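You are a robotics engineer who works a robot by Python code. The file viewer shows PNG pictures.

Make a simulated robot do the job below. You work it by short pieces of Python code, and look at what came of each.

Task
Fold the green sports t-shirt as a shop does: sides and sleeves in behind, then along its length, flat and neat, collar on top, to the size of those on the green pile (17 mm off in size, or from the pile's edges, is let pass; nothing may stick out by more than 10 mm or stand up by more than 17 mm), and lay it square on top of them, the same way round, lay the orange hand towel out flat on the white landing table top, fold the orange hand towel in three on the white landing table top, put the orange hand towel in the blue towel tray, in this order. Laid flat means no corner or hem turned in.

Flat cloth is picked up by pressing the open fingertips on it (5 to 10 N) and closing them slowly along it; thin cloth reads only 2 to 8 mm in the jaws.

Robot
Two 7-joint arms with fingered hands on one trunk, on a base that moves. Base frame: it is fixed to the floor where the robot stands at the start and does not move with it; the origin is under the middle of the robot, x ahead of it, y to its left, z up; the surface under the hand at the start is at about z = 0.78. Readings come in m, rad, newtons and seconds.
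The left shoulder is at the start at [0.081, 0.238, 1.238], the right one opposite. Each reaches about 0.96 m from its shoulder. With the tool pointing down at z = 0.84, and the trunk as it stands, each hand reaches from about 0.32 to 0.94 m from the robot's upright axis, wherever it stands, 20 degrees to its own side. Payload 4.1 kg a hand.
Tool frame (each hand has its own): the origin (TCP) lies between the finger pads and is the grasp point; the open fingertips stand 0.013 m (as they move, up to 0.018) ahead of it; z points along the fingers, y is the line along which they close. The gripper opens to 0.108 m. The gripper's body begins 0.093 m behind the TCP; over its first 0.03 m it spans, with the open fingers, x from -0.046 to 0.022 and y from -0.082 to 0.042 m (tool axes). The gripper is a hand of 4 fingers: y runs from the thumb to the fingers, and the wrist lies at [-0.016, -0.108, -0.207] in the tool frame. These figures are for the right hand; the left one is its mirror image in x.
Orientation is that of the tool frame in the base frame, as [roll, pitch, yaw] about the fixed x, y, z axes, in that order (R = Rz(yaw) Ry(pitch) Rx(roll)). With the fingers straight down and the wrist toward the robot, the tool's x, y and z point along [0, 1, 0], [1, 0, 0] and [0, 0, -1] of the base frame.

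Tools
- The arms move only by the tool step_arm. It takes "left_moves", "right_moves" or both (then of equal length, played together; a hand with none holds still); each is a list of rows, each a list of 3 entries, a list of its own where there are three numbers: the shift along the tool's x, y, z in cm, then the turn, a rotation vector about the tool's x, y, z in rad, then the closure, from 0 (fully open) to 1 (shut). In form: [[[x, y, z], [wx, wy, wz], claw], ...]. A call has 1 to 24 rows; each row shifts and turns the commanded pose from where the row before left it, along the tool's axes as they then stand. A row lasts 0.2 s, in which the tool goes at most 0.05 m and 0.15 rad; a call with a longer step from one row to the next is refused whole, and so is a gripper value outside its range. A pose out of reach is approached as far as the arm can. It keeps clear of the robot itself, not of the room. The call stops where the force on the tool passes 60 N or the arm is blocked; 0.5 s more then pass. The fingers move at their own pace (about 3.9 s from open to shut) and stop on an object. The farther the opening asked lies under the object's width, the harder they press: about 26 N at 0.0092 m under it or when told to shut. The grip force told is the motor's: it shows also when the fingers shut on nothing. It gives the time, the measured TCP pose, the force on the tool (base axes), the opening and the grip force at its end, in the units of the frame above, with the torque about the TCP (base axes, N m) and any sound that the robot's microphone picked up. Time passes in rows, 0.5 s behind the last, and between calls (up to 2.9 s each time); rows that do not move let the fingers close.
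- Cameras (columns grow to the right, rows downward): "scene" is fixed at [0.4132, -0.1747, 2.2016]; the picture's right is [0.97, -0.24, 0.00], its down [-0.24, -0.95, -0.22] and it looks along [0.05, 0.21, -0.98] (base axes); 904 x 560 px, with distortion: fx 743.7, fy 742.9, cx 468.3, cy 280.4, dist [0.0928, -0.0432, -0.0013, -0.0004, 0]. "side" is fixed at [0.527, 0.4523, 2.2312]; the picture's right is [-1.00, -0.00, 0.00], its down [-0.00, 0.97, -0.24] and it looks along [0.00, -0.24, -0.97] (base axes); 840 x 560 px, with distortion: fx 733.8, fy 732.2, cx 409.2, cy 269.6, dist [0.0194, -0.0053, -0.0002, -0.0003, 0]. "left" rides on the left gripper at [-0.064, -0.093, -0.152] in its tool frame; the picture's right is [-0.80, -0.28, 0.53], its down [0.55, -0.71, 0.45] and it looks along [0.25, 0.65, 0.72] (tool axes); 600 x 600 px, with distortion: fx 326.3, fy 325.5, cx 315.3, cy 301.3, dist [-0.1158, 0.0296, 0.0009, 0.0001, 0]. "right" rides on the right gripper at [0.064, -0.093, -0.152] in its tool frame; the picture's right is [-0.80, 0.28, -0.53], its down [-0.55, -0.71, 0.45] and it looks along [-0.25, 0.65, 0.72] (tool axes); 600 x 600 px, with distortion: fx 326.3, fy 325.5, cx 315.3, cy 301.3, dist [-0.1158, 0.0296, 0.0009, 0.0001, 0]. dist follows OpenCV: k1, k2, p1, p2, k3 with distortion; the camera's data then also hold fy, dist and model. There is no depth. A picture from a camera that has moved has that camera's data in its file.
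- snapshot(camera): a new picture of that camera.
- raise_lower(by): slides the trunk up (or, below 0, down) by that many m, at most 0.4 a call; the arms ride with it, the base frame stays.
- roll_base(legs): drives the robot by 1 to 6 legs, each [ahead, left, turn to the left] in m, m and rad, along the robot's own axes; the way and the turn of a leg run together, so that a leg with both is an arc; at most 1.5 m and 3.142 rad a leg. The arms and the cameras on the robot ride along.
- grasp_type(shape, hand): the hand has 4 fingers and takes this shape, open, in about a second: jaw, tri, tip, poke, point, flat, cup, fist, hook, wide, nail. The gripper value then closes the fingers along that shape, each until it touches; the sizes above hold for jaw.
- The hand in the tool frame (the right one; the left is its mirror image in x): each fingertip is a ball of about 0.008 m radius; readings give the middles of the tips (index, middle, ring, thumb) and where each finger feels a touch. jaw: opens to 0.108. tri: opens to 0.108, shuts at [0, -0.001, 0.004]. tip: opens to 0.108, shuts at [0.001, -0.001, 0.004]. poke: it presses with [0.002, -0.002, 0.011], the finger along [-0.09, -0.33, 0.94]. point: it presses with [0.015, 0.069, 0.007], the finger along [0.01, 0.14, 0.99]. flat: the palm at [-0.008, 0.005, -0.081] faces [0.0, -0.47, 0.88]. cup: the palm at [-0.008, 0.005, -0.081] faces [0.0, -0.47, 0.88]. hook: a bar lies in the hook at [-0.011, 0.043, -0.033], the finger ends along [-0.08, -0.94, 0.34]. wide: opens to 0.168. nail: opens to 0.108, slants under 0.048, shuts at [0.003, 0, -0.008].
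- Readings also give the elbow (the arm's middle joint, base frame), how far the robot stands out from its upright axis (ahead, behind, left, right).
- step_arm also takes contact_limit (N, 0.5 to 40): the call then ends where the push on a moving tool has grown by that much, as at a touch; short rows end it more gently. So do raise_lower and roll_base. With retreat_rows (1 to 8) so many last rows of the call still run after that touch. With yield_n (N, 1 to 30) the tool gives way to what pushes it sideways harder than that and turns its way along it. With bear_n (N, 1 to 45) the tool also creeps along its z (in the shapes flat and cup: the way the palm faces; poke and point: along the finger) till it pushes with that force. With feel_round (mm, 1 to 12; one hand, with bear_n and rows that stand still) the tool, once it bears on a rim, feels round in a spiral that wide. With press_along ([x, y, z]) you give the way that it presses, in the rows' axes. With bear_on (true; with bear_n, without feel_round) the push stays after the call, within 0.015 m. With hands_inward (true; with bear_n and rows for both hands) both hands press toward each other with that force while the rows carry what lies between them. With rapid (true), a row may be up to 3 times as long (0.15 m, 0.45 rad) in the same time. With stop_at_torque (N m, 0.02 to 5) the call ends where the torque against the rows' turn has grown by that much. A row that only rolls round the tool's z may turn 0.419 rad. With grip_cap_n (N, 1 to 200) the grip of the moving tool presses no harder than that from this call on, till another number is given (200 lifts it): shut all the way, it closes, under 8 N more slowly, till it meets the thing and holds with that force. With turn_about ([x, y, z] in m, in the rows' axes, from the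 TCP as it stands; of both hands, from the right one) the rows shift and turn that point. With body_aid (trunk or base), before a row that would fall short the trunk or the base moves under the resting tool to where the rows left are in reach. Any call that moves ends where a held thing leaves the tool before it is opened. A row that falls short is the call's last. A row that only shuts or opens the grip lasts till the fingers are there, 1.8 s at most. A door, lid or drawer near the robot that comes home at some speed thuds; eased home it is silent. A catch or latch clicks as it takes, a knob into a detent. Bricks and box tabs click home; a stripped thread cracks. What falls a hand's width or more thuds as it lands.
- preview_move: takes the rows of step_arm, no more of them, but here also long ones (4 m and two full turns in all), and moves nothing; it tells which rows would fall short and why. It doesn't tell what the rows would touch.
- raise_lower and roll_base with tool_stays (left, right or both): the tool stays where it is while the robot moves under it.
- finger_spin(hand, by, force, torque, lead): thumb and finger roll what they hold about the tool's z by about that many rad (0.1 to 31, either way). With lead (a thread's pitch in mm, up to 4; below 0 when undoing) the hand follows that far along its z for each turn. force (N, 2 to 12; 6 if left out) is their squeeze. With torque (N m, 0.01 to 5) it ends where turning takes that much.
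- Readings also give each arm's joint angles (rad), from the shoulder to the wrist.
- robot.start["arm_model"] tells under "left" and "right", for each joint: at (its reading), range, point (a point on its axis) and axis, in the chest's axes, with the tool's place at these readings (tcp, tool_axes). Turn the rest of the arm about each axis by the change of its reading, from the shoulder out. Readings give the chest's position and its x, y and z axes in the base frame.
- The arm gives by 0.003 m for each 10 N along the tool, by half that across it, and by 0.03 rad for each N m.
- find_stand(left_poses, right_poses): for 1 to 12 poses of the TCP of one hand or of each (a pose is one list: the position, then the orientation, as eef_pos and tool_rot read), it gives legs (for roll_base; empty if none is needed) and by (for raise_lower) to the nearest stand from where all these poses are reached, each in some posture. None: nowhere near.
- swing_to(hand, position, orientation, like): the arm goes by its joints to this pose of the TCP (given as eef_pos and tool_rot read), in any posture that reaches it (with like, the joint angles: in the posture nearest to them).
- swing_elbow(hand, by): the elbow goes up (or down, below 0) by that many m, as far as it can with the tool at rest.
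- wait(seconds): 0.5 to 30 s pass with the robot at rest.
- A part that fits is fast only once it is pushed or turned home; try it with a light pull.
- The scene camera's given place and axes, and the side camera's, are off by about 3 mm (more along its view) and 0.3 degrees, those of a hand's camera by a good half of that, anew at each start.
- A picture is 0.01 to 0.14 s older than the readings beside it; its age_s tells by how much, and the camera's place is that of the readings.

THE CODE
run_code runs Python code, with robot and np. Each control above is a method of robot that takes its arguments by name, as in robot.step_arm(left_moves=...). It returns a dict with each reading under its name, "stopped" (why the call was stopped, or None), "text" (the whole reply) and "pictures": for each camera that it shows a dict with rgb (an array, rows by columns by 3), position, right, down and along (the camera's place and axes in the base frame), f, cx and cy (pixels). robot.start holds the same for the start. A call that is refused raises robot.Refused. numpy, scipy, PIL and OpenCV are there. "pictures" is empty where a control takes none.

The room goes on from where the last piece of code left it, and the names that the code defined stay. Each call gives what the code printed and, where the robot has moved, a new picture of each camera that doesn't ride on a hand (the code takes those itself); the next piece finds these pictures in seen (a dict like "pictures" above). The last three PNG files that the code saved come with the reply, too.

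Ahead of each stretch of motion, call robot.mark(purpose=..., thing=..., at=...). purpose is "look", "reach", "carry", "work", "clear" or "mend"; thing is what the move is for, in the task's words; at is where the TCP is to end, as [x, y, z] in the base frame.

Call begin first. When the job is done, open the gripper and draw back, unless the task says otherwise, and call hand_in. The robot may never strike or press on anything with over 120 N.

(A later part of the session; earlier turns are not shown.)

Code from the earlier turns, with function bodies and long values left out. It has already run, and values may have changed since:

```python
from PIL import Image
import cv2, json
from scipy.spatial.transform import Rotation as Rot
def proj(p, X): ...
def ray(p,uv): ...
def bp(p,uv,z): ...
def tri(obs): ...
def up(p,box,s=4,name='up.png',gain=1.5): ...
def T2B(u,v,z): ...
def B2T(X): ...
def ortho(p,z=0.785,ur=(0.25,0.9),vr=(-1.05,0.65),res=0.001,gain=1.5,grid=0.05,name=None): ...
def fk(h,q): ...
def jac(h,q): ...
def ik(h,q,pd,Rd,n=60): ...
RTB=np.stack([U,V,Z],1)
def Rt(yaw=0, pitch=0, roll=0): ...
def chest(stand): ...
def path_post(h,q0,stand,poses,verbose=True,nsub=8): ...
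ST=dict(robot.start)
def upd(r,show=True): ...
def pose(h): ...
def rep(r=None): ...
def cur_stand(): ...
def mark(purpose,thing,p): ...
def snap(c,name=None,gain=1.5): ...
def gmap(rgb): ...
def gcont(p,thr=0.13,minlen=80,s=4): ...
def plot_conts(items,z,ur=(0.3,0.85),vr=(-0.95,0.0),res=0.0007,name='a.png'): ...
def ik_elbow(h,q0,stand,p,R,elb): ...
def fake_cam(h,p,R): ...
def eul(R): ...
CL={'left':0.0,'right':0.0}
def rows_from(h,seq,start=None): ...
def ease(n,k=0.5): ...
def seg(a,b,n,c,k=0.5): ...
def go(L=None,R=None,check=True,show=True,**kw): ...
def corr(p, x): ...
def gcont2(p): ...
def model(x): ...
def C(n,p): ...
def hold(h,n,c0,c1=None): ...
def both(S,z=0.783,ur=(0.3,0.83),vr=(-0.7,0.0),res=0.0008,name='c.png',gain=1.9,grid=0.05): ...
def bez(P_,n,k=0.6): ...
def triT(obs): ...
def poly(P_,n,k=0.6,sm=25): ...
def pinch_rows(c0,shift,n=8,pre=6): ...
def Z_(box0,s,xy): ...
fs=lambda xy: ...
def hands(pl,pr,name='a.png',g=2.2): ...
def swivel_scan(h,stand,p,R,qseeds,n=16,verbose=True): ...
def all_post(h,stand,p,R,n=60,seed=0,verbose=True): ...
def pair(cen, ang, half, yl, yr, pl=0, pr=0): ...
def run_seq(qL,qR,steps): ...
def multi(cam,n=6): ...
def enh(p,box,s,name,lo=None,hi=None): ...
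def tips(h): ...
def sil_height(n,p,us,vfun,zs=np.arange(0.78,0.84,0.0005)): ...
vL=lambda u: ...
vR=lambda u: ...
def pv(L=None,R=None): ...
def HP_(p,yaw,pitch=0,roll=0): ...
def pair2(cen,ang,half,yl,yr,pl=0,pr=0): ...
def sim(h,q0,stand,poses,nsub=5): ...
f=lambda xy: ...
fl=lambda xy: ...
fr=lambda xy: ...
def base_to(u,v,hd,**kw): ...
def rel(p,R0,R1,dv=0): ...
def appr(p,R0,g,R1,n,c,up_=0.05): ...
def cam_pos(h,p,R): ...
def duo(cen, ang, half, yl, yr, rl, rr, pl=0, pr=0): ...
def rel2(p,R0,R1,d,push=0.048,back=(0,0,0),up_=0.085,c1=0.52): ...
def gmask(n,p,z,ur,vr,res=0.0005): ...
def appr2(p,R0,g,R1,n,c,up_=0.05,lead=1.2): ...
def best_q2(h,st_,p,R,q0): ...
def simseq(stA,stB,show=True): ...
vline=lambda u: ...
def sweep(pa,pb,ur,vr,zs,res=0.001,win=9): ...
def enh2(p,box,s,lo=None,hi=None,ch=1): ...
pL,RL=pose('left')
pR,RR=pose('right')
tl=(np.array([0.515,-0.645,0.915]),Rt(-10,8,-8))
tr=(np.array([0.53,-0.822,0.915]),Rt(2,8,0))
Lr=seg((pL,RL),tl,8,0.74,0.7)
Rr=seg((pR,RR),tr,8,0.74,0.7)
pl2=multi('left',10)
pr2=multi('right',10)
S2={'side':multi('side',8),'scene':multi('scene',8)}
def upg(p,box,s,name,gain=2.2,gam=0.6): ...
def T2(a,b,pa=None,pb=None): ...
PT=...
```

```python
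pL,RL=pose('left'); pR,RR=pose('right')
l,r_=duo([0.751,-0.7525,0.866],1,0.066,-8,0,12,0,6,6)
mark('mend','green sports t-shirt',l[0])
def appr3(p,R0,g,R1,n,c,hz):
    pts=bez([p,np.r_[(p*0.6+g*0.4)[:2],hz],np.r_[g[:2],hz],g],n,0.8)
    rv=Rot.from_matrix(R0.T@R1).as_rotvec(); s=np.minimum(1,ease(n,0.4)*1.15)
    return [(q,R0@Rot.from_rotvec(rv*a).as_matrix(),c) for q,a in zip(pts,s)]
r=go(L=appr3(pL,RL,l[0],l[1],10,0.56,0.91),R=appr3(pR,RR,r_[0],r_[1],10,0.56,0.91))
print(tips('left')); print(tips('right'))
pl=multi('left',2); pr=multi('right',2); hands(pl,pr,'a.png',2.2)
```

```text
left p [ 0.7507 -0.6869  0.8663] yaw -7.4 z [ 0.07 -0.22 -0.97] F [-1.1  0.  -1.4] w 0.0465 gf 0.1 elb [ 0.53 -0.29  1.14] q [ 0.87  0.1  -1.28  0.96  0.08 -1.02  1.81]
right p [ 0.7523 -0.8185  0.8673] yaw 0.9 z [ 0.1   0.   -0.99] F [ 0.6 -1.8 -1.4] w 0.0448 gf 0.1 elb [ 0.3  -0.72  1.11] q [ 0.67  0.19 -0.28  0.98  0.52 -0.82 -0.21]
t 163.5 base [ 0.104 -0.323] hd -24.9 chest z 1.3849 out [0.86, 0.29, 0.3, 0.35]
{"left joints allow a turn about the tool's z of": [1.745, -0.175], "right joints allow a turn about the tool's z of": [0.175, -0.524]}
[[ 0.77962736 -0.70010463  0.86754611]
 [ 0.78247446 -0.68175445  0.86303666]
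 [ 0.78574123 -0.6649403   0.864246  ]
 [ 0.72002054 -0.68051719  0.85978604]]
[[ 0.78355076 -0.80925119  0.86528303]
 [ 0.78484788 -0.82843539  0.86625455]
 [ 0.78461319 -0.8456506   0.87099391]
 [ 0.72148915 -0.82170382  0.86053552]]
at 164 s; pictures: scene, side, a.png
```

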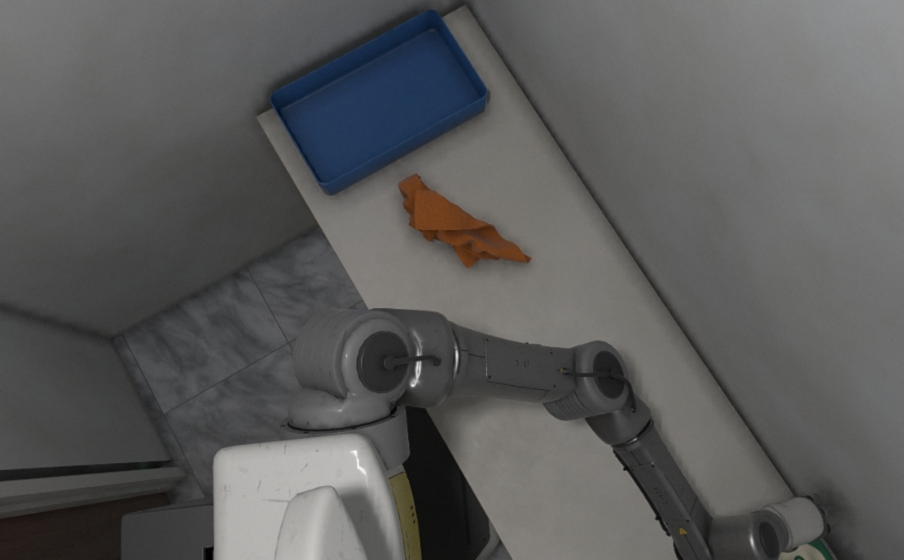

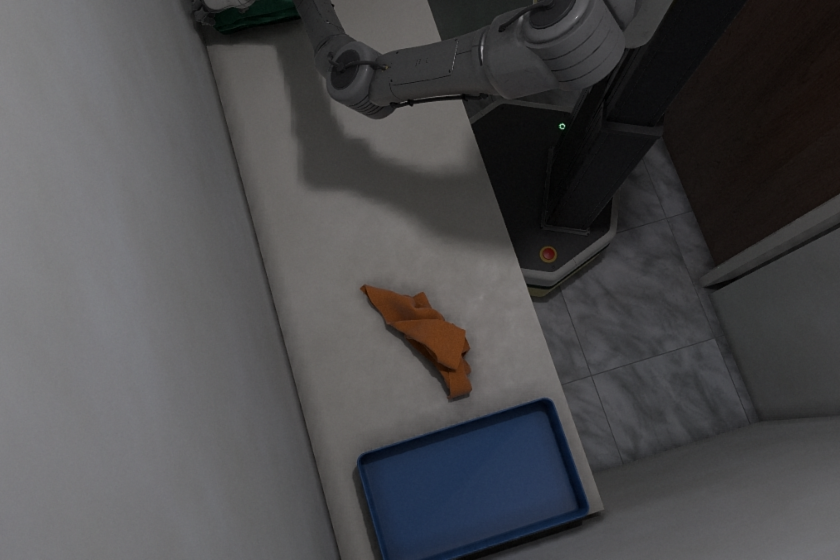

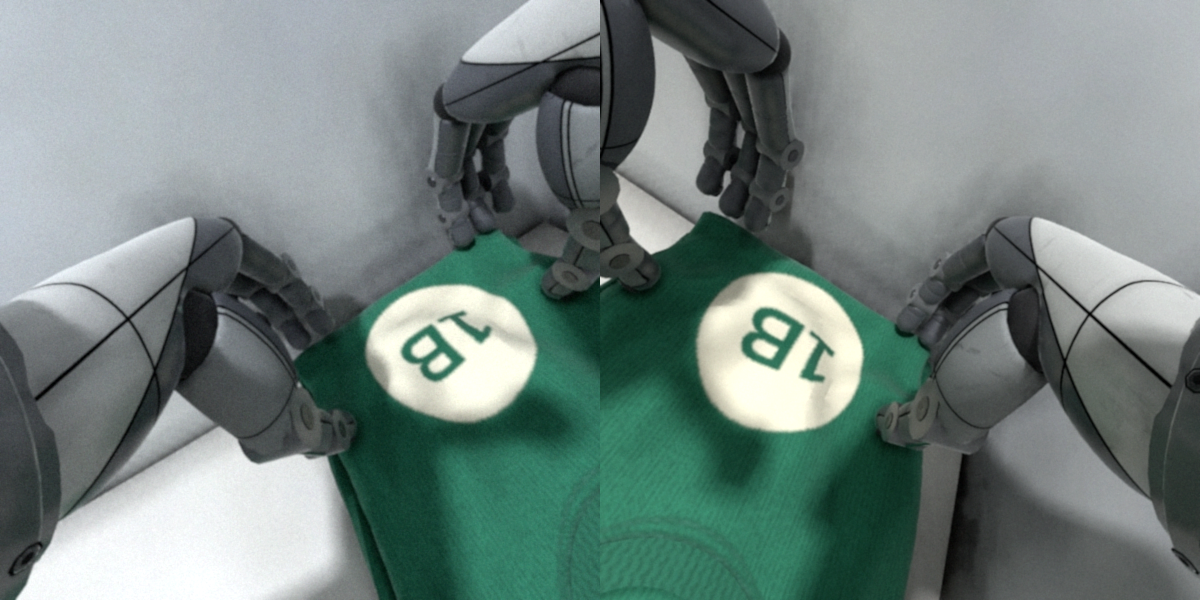

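```python
mark('mend','green sports t-shirt',[0.74,-0.69,0.835])
rows=[[list(a),list(b),c] for a,b,c in pinch_rows(0.56,-0.018,n=9,pre=9)]
rows[0][0][2]=0.6; rows[1][0][2]=0.5
r=upd(robot.step_arm(left_moves=rows,right_moves=rows,bear_n=5))
CL['left']=CL['right']=1.0
print(r['stopped'])
pl=multi('left',2); pr=multi('right',2); hands(pl,pr,'a.png',2.2)
```

```text
left p [ 0.7357 -0.6899  0.8407] yaw -7.3 z [ 0.08 -0.22 -0.97] F [ 1.  -0.6  6.5] w 0.008 gf 25.7 elb [ 0.52 -0.31  1.13] q [ 0.84  0.05 -1.3   0.87  0.02 -0.97  1.85]
right p [ 0.7399 -0.8185  0.8407] yaw 1.0 z [ 0.12 -0.   -0.99] F [ 4.4 -1.1  7.6] w 0.008 gf 26.2 elb [ 0.29 -0.71  1.1 ] q [ 0.64  0.19 -0.29  0.94  0.54 -0.75 -0.24]
t 168.0 base [ 0.104 -0.323] hd -24.9 chest z 1.385 out [0.84, 0.29, 0.31, 0.35]
{'left_mean force': [1.57, -1.18, 6.16], 'right_mean force': [5.07, 1.32, 7.03], "left joints allow a turn about the tool's z of": [1.571, -0.175], "right joints allow a turn about the tool's z of": [0.175, -0.524]}
None
at 168 s; pictures: scene, side, a.png
```

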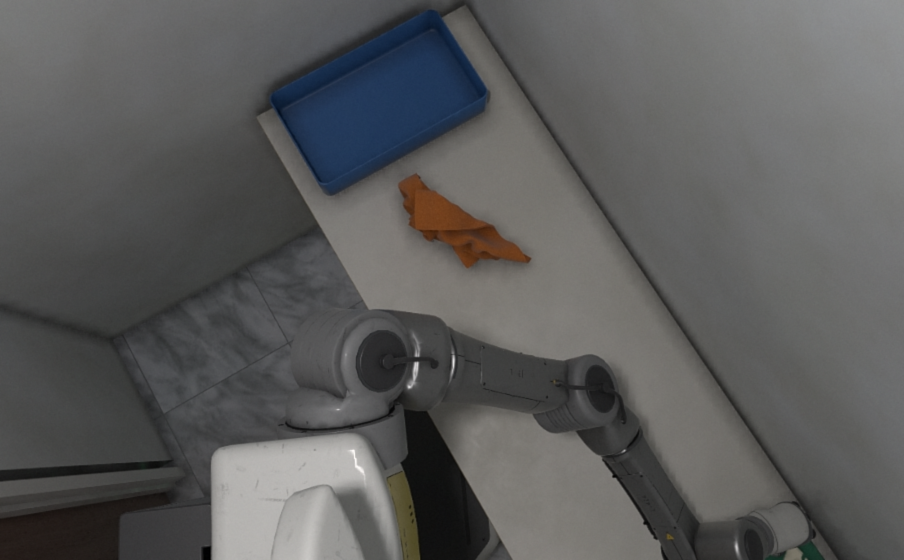

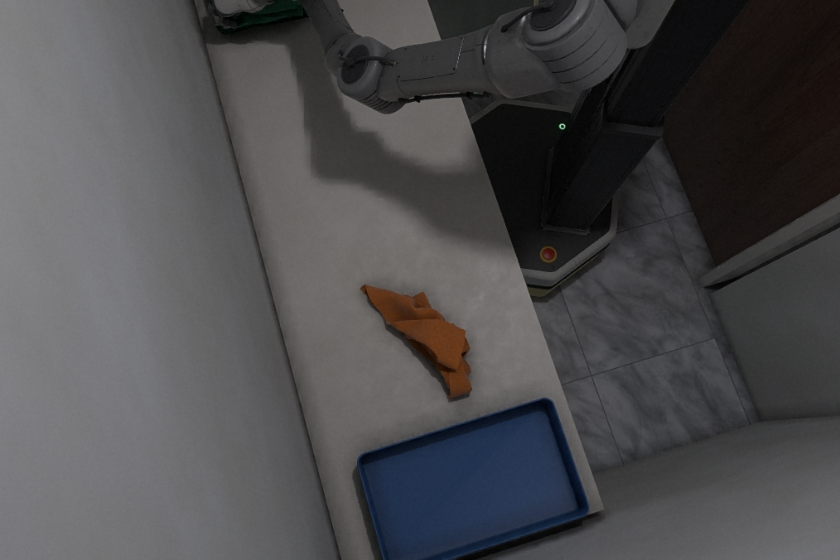

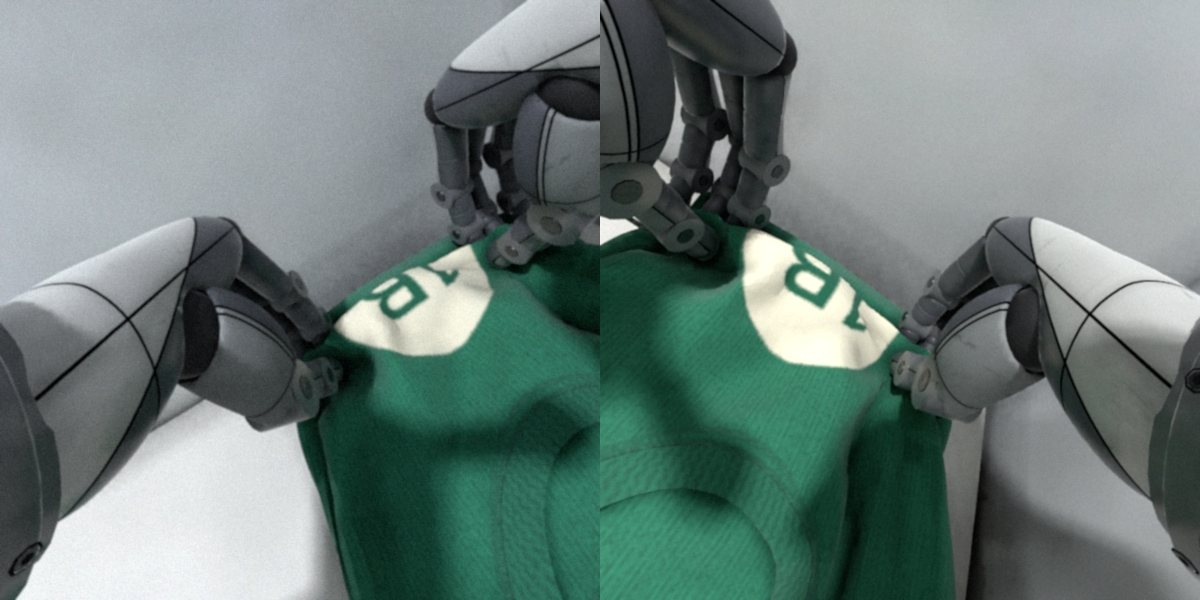

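```python
pL,RL=pose('left'); pR,RR=pose('right'); c0=(pL+pR)/2
W=[(c0[0],c0[1],c0[2],6),(0.732,-0.754,0.87,6),(0.69,-0.755,0.95,7),(0.655,-0.752,1.03,8),(0.645,-0.735,1.085,10),(0.645,-0.69,1.10,10)]
Q=poly(W,14,0.6,sm=20)
Lr=[];Rr=[]
for i,q in enumerate(Q):
    l,r_=duo(q[:3],1,0.0645+0.003*min(1,i/3),-8,0,12,0,q[3],q[3]); Lr.append(l+(1.0,)); Rr.append(r_+(1.0,))
qR=np.array(ST['right_joint angles']); b=sim('right',qR,cur_stand(),[x[:2] for x in Rr],nsub=2); print(b[1],b[2][:,1].min())
mark('mend','green sports t-shirt',Lr[-1][0])
r=go(L=Lr,R=Rr)
pl=snap('left'); pr=snap('right'); hands(pl,pr,'a.png',2.2)
```

```text
0.0001785034676868444 -0.7567731932761822
left p [ 0.6444 -0.6237  1.0979] yaw -6.7 z [ 0.13 -0.22 -0.97] F [-1.1 -2.2  0.6] w 0.0 gf 25.8 elb [ 0.57 -0.24  1.15] q [ 0.86  0.27 -1.09  1.91  0.07 -1.82  1.68]
right p [ 0.6462 -0.7598  1.0967] yaw 0.9 z [ 0.16  0.01 -0.99] F [-0.2 -0.4 -0.7] w 0.0042 gf 26.2 elb [ 0.23 -0.74  1.08] q [ 0.5   0.3  -0.23  1.96  0.44 -1.5   0.12]
t 171.5 base [ 0.104 -0.323] hd -24.9 chest z 1.3848 out [0.72, 0.29, 0.34, 0.4]
{"left joints allow a turn about the tool's z of": [1.745, -0.349], "right joints allow a turn about the tool's z of": [0.175, -3.665]}
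at 172 s; pictures: scene, side, a.png
```

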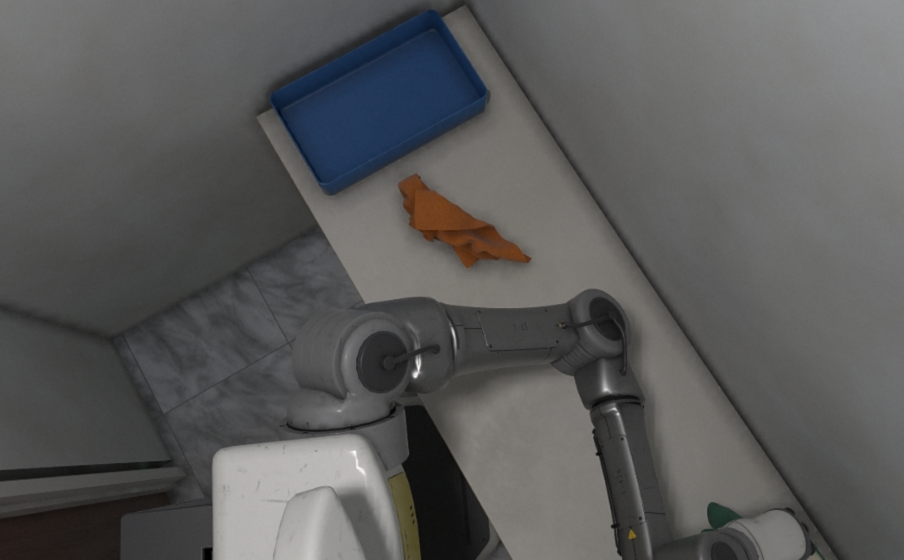

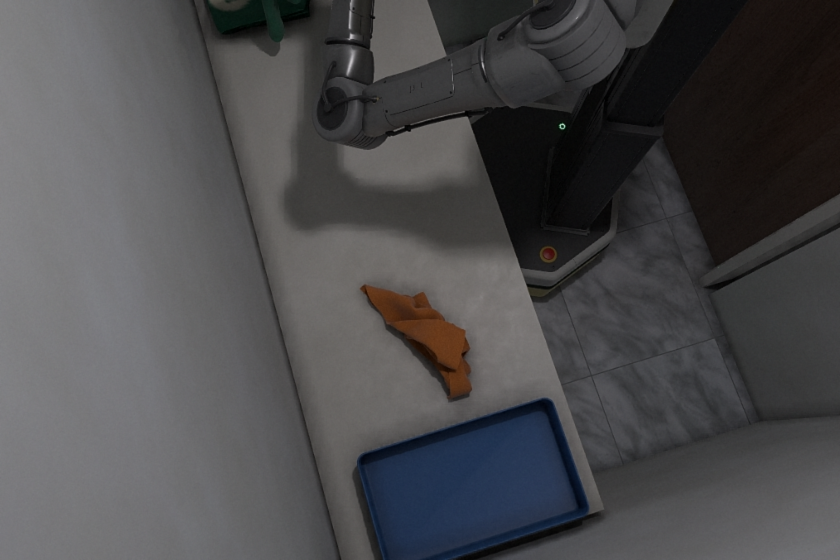

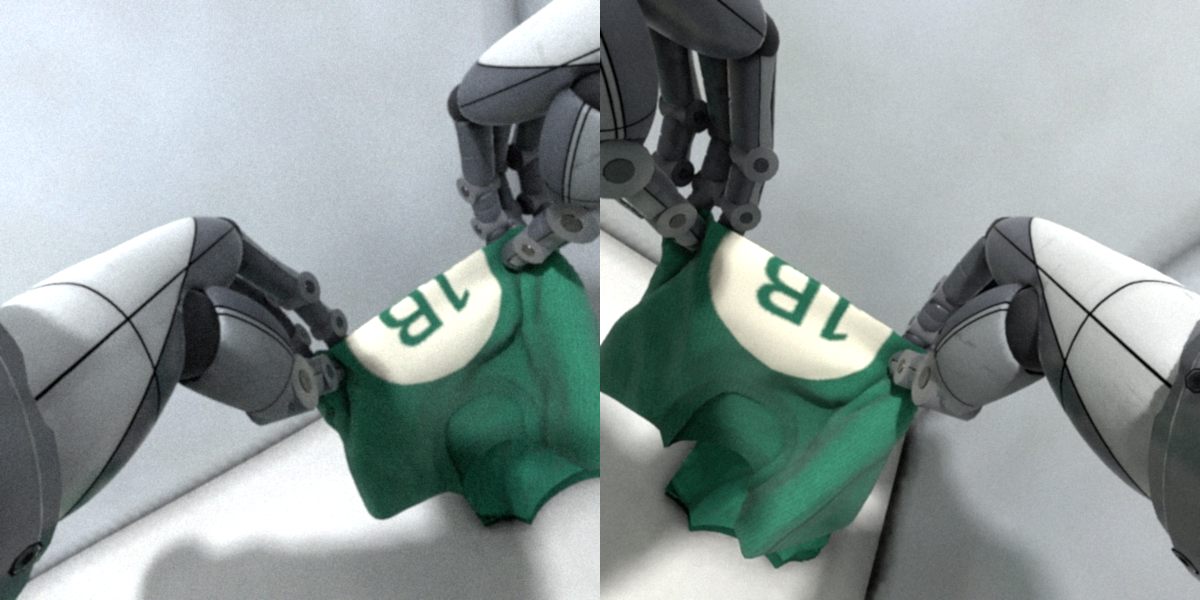

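```python
mark('mend','green sports t-shirt',[0.57,-0.43,1.098])
r=base_to(-0.04,-0.39,0.0)
print(r['stopped'])
pl=multi('left',2); pr=multi('right',2); hands(pl,pr,'a.png',2.2)
```

```text
left p [ 0.5766 -0.4418  1.0979] yaw 16.9 z [ 0.21 -0.15 -0.96] F [-1.2 -2.  -1.7] w 0.0 gf 26.3 elb [ 0.35 -0.12  1.15] q [ 0.85  0.28 -1.09  1.92  0.06 -1.81  1.67]
right p [ 0.6339 -0.5655  1.0964] yaw 24.9 z [ 0.15  0.07 -0.99] F [-0.7  0.  -0.4] w 0.0042 gf 26.0 elb [ 0.25 -0.72  1.08] q [ 0.5   0.3  -0.23  1.96  0.44 -1.5   0.12]
t 173.9 base [-0.036 -0.386] hd -1.0 chest z 1.3848 out [0.72, 0.29, 0.34, 0.4]
None
at 174 s; pictures: scene, side, a.png
```

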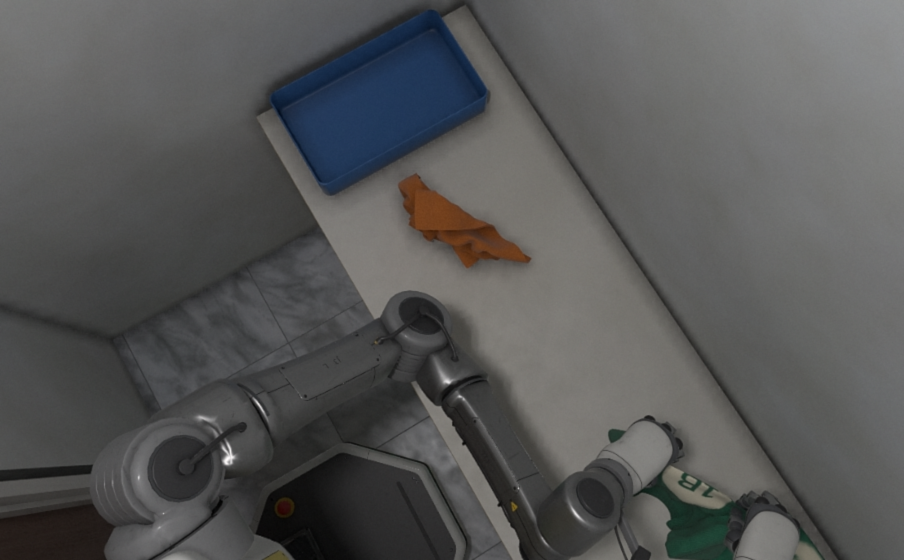

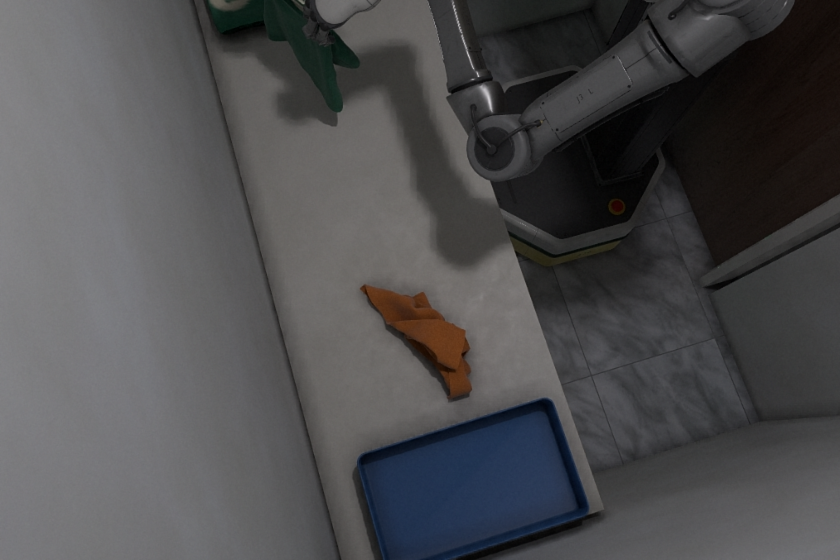

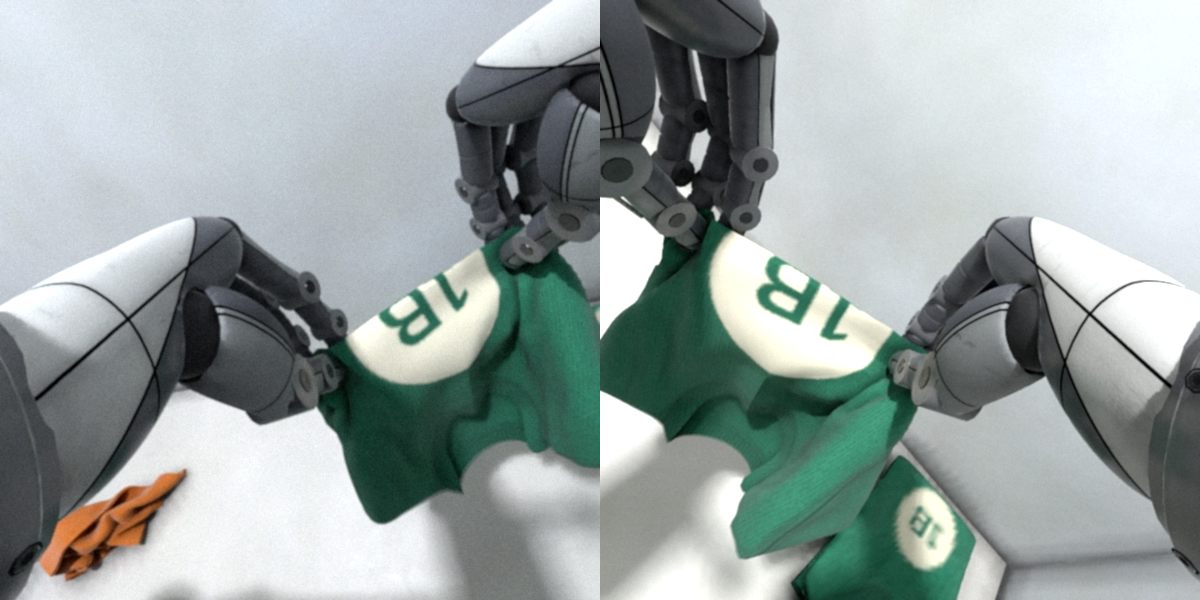

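```python
S={'side':multi('side',6),'scene':multi('scene',6)}
upg(S['side'],(230,0,400,130),6,'a.png',2.6,0.8); upg(S['scene'],(590,400,840,560),5,'b.png',2.6,0.8)
pl=multi('left',4); pr=multi('right',4)
Image.fromarray(np.hstack([upg(pl,(290,200,600,560),2.5,None,2.6,0.8),upg(pr,(0,200,340,560),2.5,None,2.6,0.8)])).save('c.png')
```

```text
at 176 s; pictures: a.png, b.png, c.png
```

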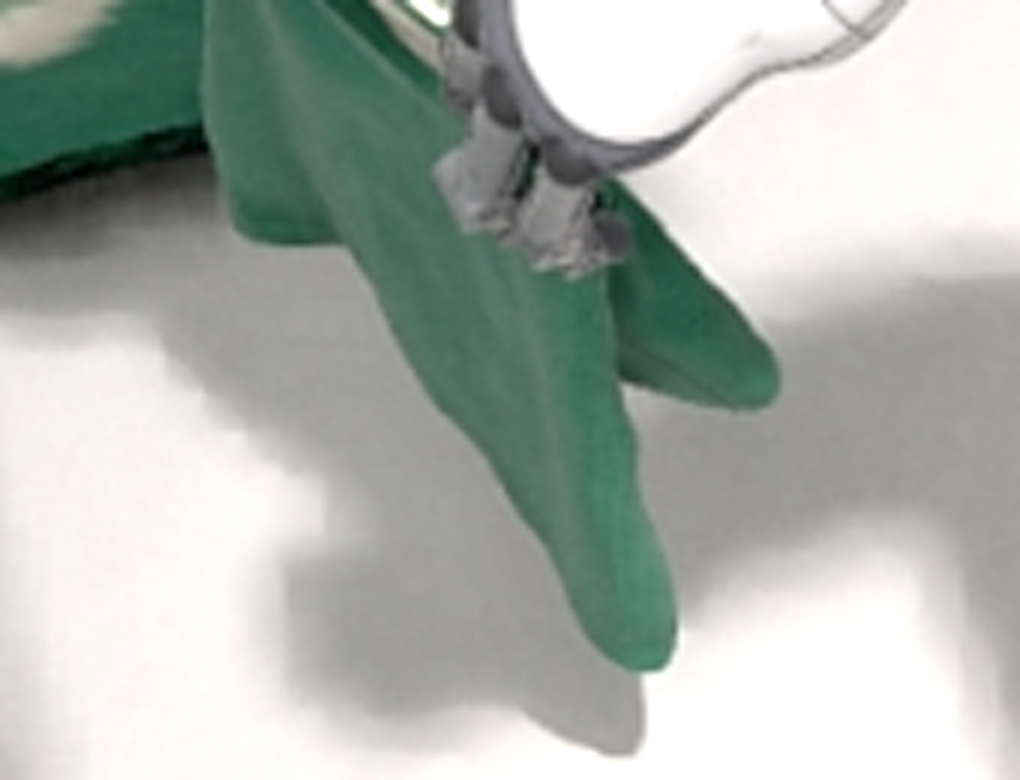

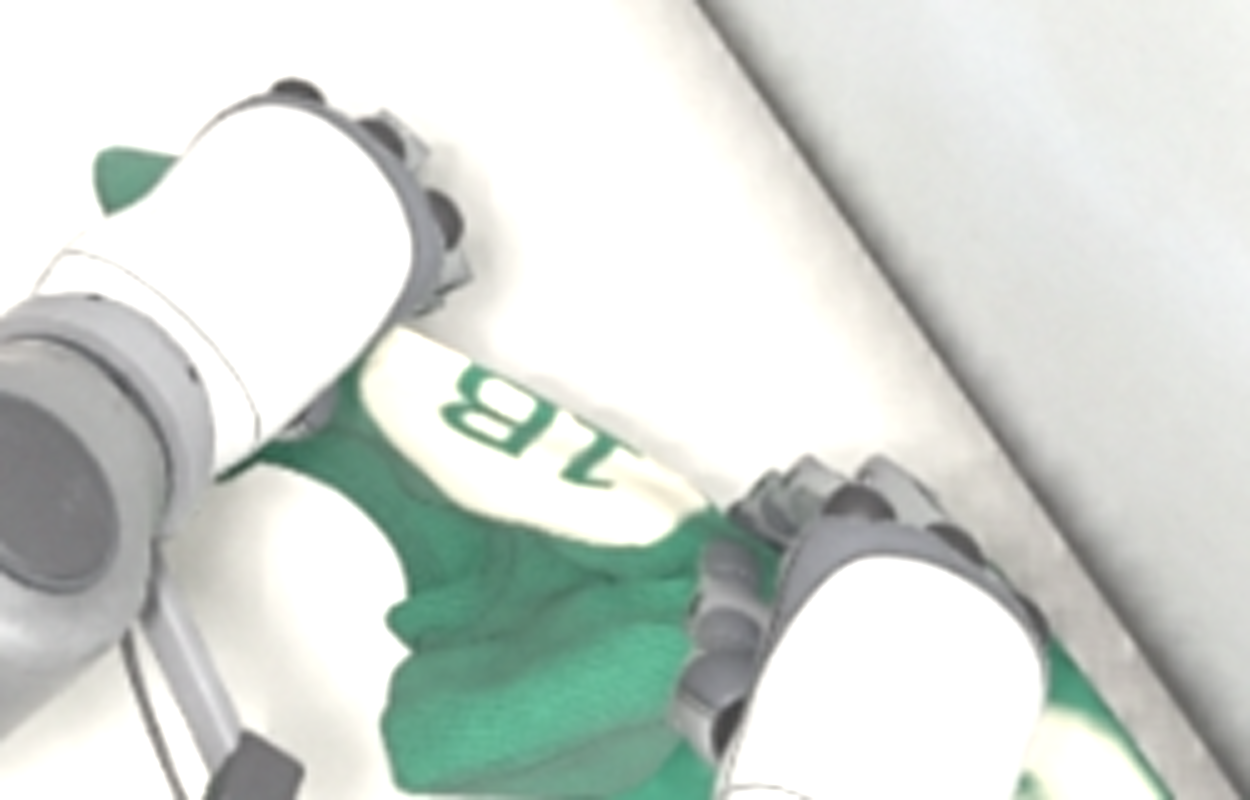

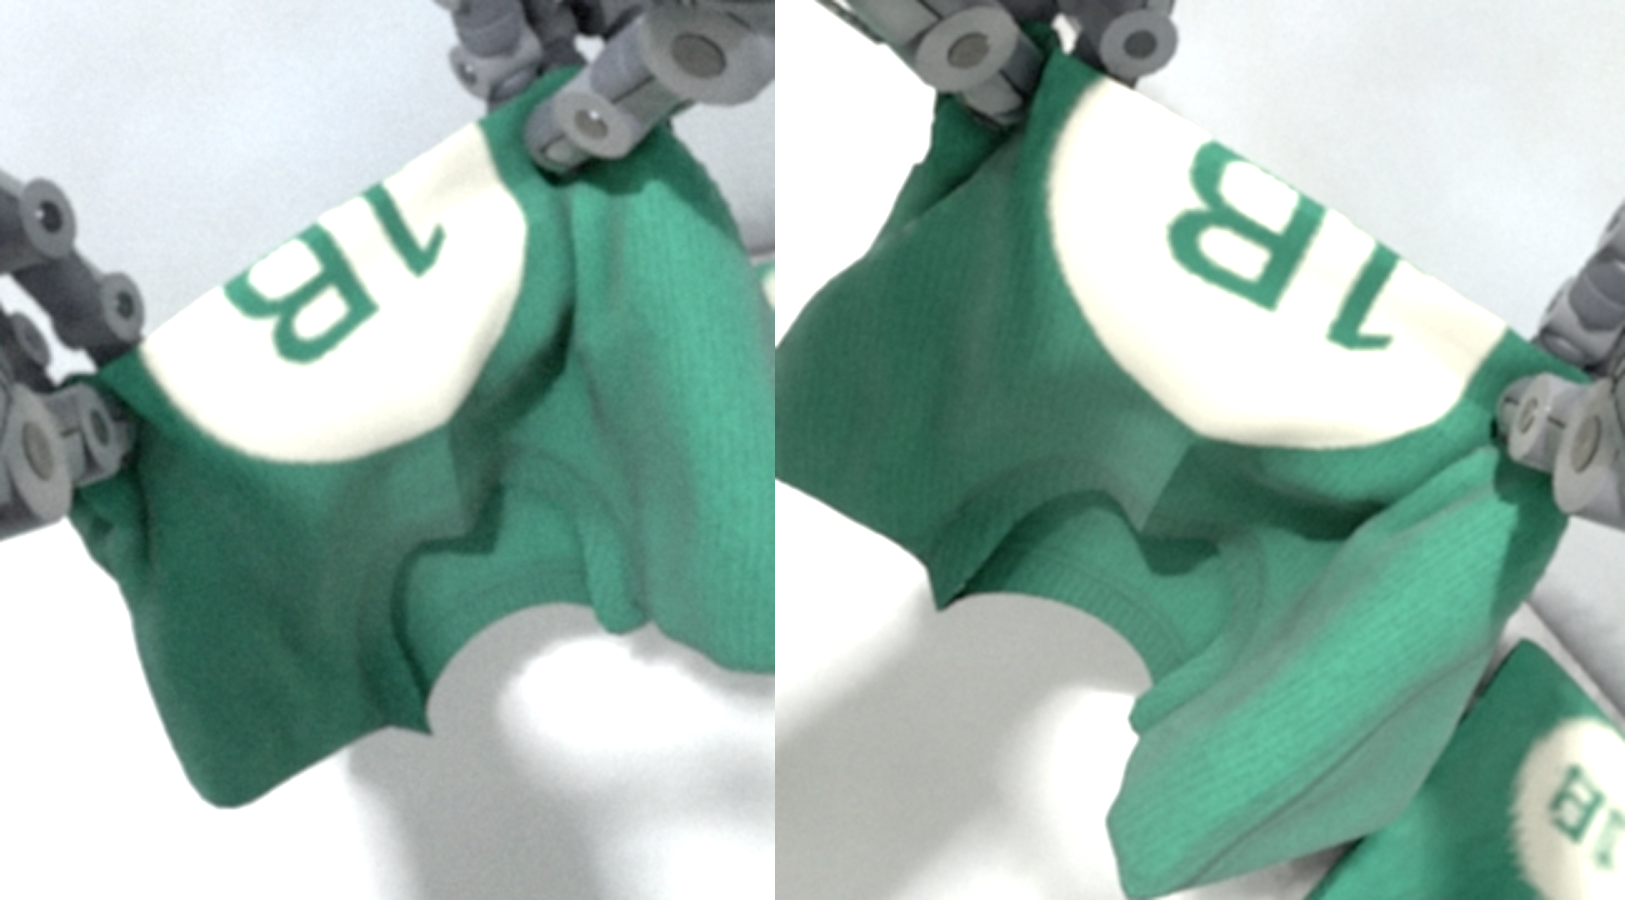

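```python
def toBase(p,R):
    return [float(x) for x in RTB@np.array(p,float)]+[float(x) for x in Rot.from_matrix(RTB@R).as_euler('xyz')]
for u,z,pt in [(0.33,1.05,0),(0.36,1.05,0),(0.40,1.05,0),(0.43,1.05,0),(0.36,1.05,-10),(0.36,1.2,10)]:
    l,r_=duo([u,-0.39,z],0,0.068,-6,6,6,6,pt,pt)
    print(u,z,pt,pv([l],[r_]))
l,r_=duo([0.5,-0.39,1.75],0,0.2,0,0,0,0,60,60)
print(pv([l],[r_]))
print(robot.find_stand(left_poses=[toBase(*l)],right_poses=[toBase(*r_)]))
print([k for k in ST.keys()])
```

```text
0.33 1.05 0 every row is in reach
0.36 1.05 0 every row is in reach
0.4 1.05 0 every row is in reach
0.43 1.05 0 every row is in reach
0.36 1.05 -10 left hand would fall short: row 1 (row 1: joint 4, 6 at its end (1 is at the shoulder); short by 0.009 m and 0.017 rad; another posture of the arm reaches the last pose; with body_aid the robot looks for a place from which the rows are in reach)
0.36 1.2 10 left hand would fall short: row 1 (row 1: joint 4, 6 at its end (1 is at the shoulder); short by 0.107 m and 0.14 rad; the last pose is in reach with the trunk moved by -0.15 m; with body_aid the robot looks for a place from which the rows are in reach)
right hand would fall short: row 1 (row 1: joint 4, 6 at its end (1 is at the shoulder); short by 0.107 m and 0.105 rad; the last pose is in reach with the trunk moved by -0.15 m; with body_aid the robot looks for a place from which the rows are in reach)
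every row is in reach
{'stopped': None, 'text': 'legs: []\nby: 0.0', 'legs': [], 'by': 0.0, 'pictures': {}}
['stopped', 'text', 'time', 'left_eef_pos', 'left_tool_rot', 'left_wrist_force', 'left_ft_torque', 'left_gripper_width', 'left_grip_force', 'left_shape', 'left_fingertips', 'left_joint angles', 'left_elbow', 'right_eef_pos', 'right_tool_rot', 'right_wrist_force', 'right_ft_torque', 'right_gripper_width', 'right_grip_force', 'right_shape', 'right_fingertips', 'right_joint angles', 'right_elbow', 'trunk travel left (down, up)', 'robot x, y, heading', 'stands out', 'chest position', 'chest axes', 'pictures', 'arm_model', "left joints allow a turn about the tool's z of", "right joints allow a turn about the tool's z of", 'left_mean force', 'right_mean force', 'right_touch']
at 176 s; pictures: scene, side
```

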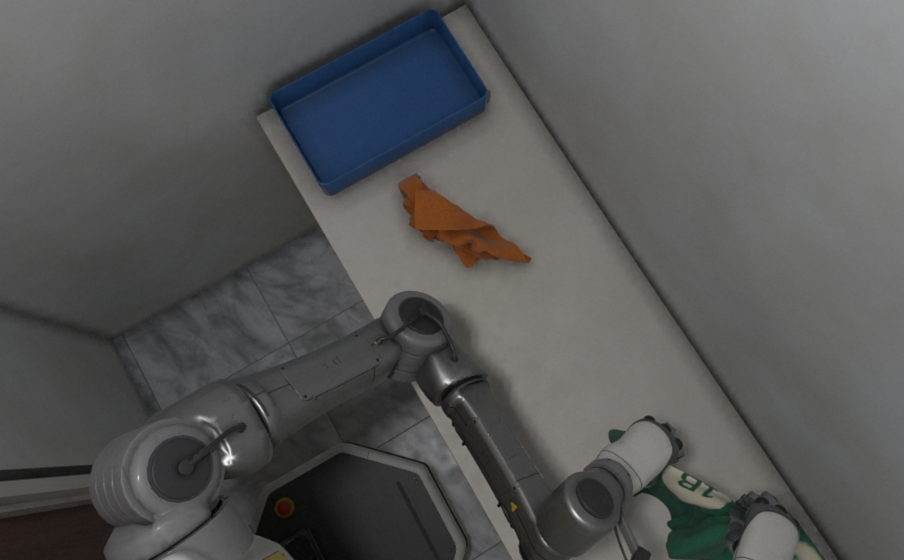

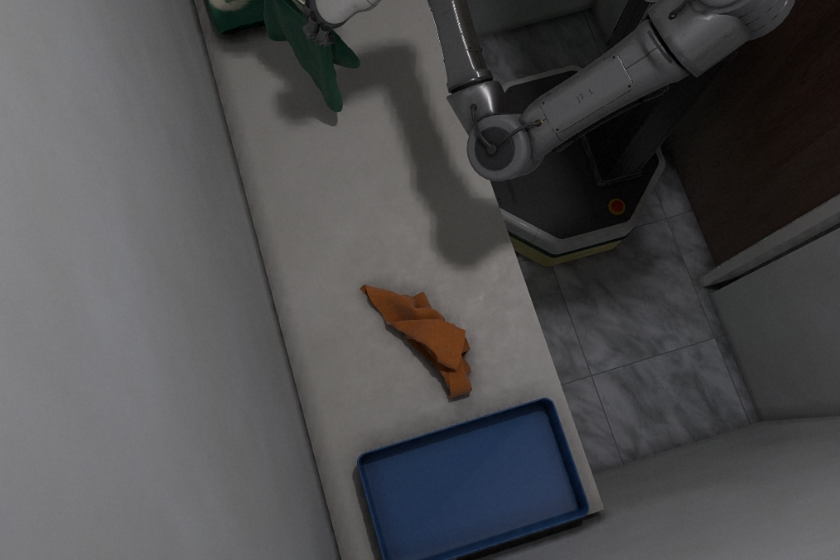

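```python
print(ST['trunk travel left (down, up)'])
print(triT([('scene',S['scene'],(611.5,434)),('side',S['side'],(338,111))]))
pL,RL=pose('left'); pR,RR=pose('right'); c0=(pL+pR)/2; dvec=pL-pR; half0=np.linalg.norm(dvec[:2])/2; ang0=np.degrees(np.arctan2(dvec[1],dvec[0]))-90
print(c0,half0,ang0)
VC=-0.39
W=[(c0[0],c0[1],c0[2],ang0,10,0),(0.50,-0.43,1.095,10,6,0.6),(0.39,VC-0.005,1.085,1,2,1),(0.325,VC,1.06,0,0,1),(0.32,VC,1.03,0,0,1)]
Q=poly(W,12,0.7,sm=25)
pA=np.array([-8,0,12,0.]); pB=np.array([-6,6,6,6.])
L1=[];R1=[]
for q in Q:
    l,r_=duo(q[:3],q[3],half0,*(pA*(1-q[5])+pB*q[5]),q[4],q[4]); L1.append(l+(1.0,)); R1.append(r_+(1.0,))
W=[(0.32,VC,1.03),(0.36,VC,1.005),(0.45,VC,0.925),(0.54,VC,0.838),(0.585,VC,0.812)]
Q=poly(W,12,0.5,sm=15)
L2=[];R2=[]
for q in Q:
    l,r_=duo(q[:3],0,half0,*pB); L2.append(l+(1.0,)); R2.append(r_+(1.0,))
print(pv([x[:2] for x in L1+L2],[x[:2] for x in R1+R2]))
```

```text
[-0.892, 0.048]
(array([ 0.5846, -0.4066,  0.838 ]), [array([ 0.1, -0. ]), array([0.1, 0. ])])
[ 0.60523774 -0.50365023  1.09715   ] 0.068118371237134 24.85891086323994
left hand would fall short: row 10 (row 10: the arm would meet the robot's body; short by 0.017 m and 0.017 rad; another posture of the arm reaches the last pose; with body_aid the robot looks for a place from which the rows are in reach)
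right hand would fall short: row 10 (row 10: the arm would meet the robot's body; short by 0.018 m and 0.017 rad; another posture of the arm reaches the last pose; with body_aid the robot looks for a place from which the rows are in reach)
at 176 s; pictures: scene, side
```

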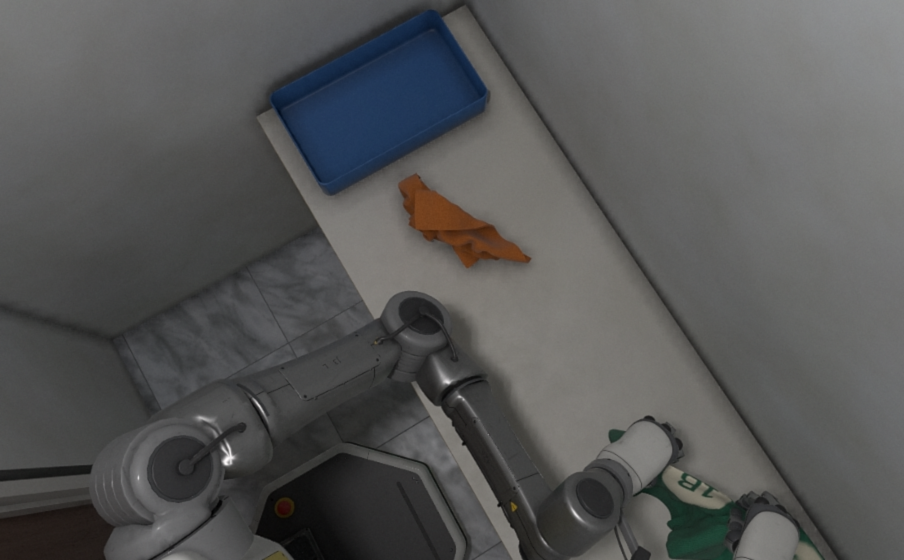

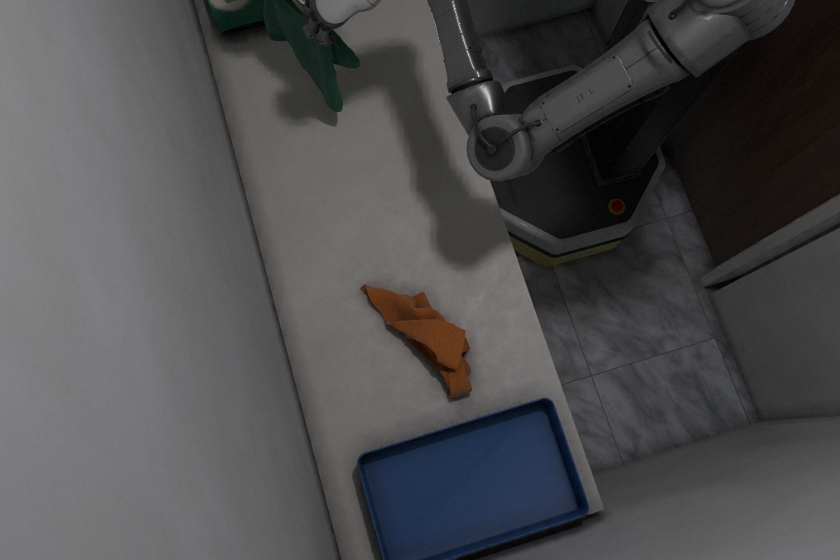

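```python
W=[(c0[0],c0[1],c0[2],ang0,10,0),(0.50,-0.43,1.092,10,6,0.6),(0.40,VC-0.005,1.075,1,2,1),(0.345,VC,1.055,0,0,1),(0.328,VC,1.038,0,0,1)]
Q=poly(W,11,0.8,sm=25)
L1=[];R1=[]
for q in Q:
    l,r_=duo(q[:3],q[3],half0,*(pA*(1-q[5])+pB*q[5]),q[4],q[4]); L1.append(l+(1.0,)); R1.append(r_+(1.0,))
W=[(0.328,VC,1.038),(0.375,VC,1.018),(0.46,VC,0.935),(0.55,VC,0.845),(0.595,VC,0.814)]
Q=poly(W,13,0.6,sm=15)
L2=[];R2=[]
for q in Q:
    l,r_=duo(q[:3],0,half0,*pB); L2.append(l+(1.0,)); R2.append(r_+(1.0,))
t=pv([x[:2] for x in L1+L2],[x[:2] for x in R1+R2]); print(t)
if t.startswith('every'):
    mark('mend','green sports t-shirt',L2[-1][0])
    r=go(L=L1+L2,R=R1+R2)
    pl=multi('left',2); pr=multi('right',2); hands(pl,pr,'a.png',2.2)
    S={'scene':multi('scene',3),'side':multi('side',3)}
    both(S,0.79,(0.28,0.75),(-0.66,-0.12),0.0008,'o.png',1.9)
```

```text
every row is in reach
left p [ 0.595  -0.3212  0.8142] yaw -6.0 z [-0.01 -0.11 -0.99] F [-1.4 -1.9 -1.7] w 0.0 gf 26.0 elb [ 0.2  -0.1   1.04] q [ 0.35  0.22 -0.72  1.42  0.02 -0.97  0.83]
right p [ 0.5949 -0.4581  0.8136] yaw 6.2 z [-0.01  0.1  -0.99] F [ 0.3 -0.5 -1.4] w 0.0042 gf 26.3 elb [ 0.2  -0.68  1.04] q [ 0.38  0.23 -0.76  1.4   0.04 -0.96  0.83]
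t 181.7 base [-0.035 -0.386] hd -1.0 chest z 1.3851 out [0.69, 0.29, 0.38, 0.38]
{"left joints allow a turn about the tool's z of": [2.094, -0.524], "right joints allow a turn about the tool's z of": [0.524, -1.92]}
at 182 s; pictures: scene, side, a.png, o.png
```

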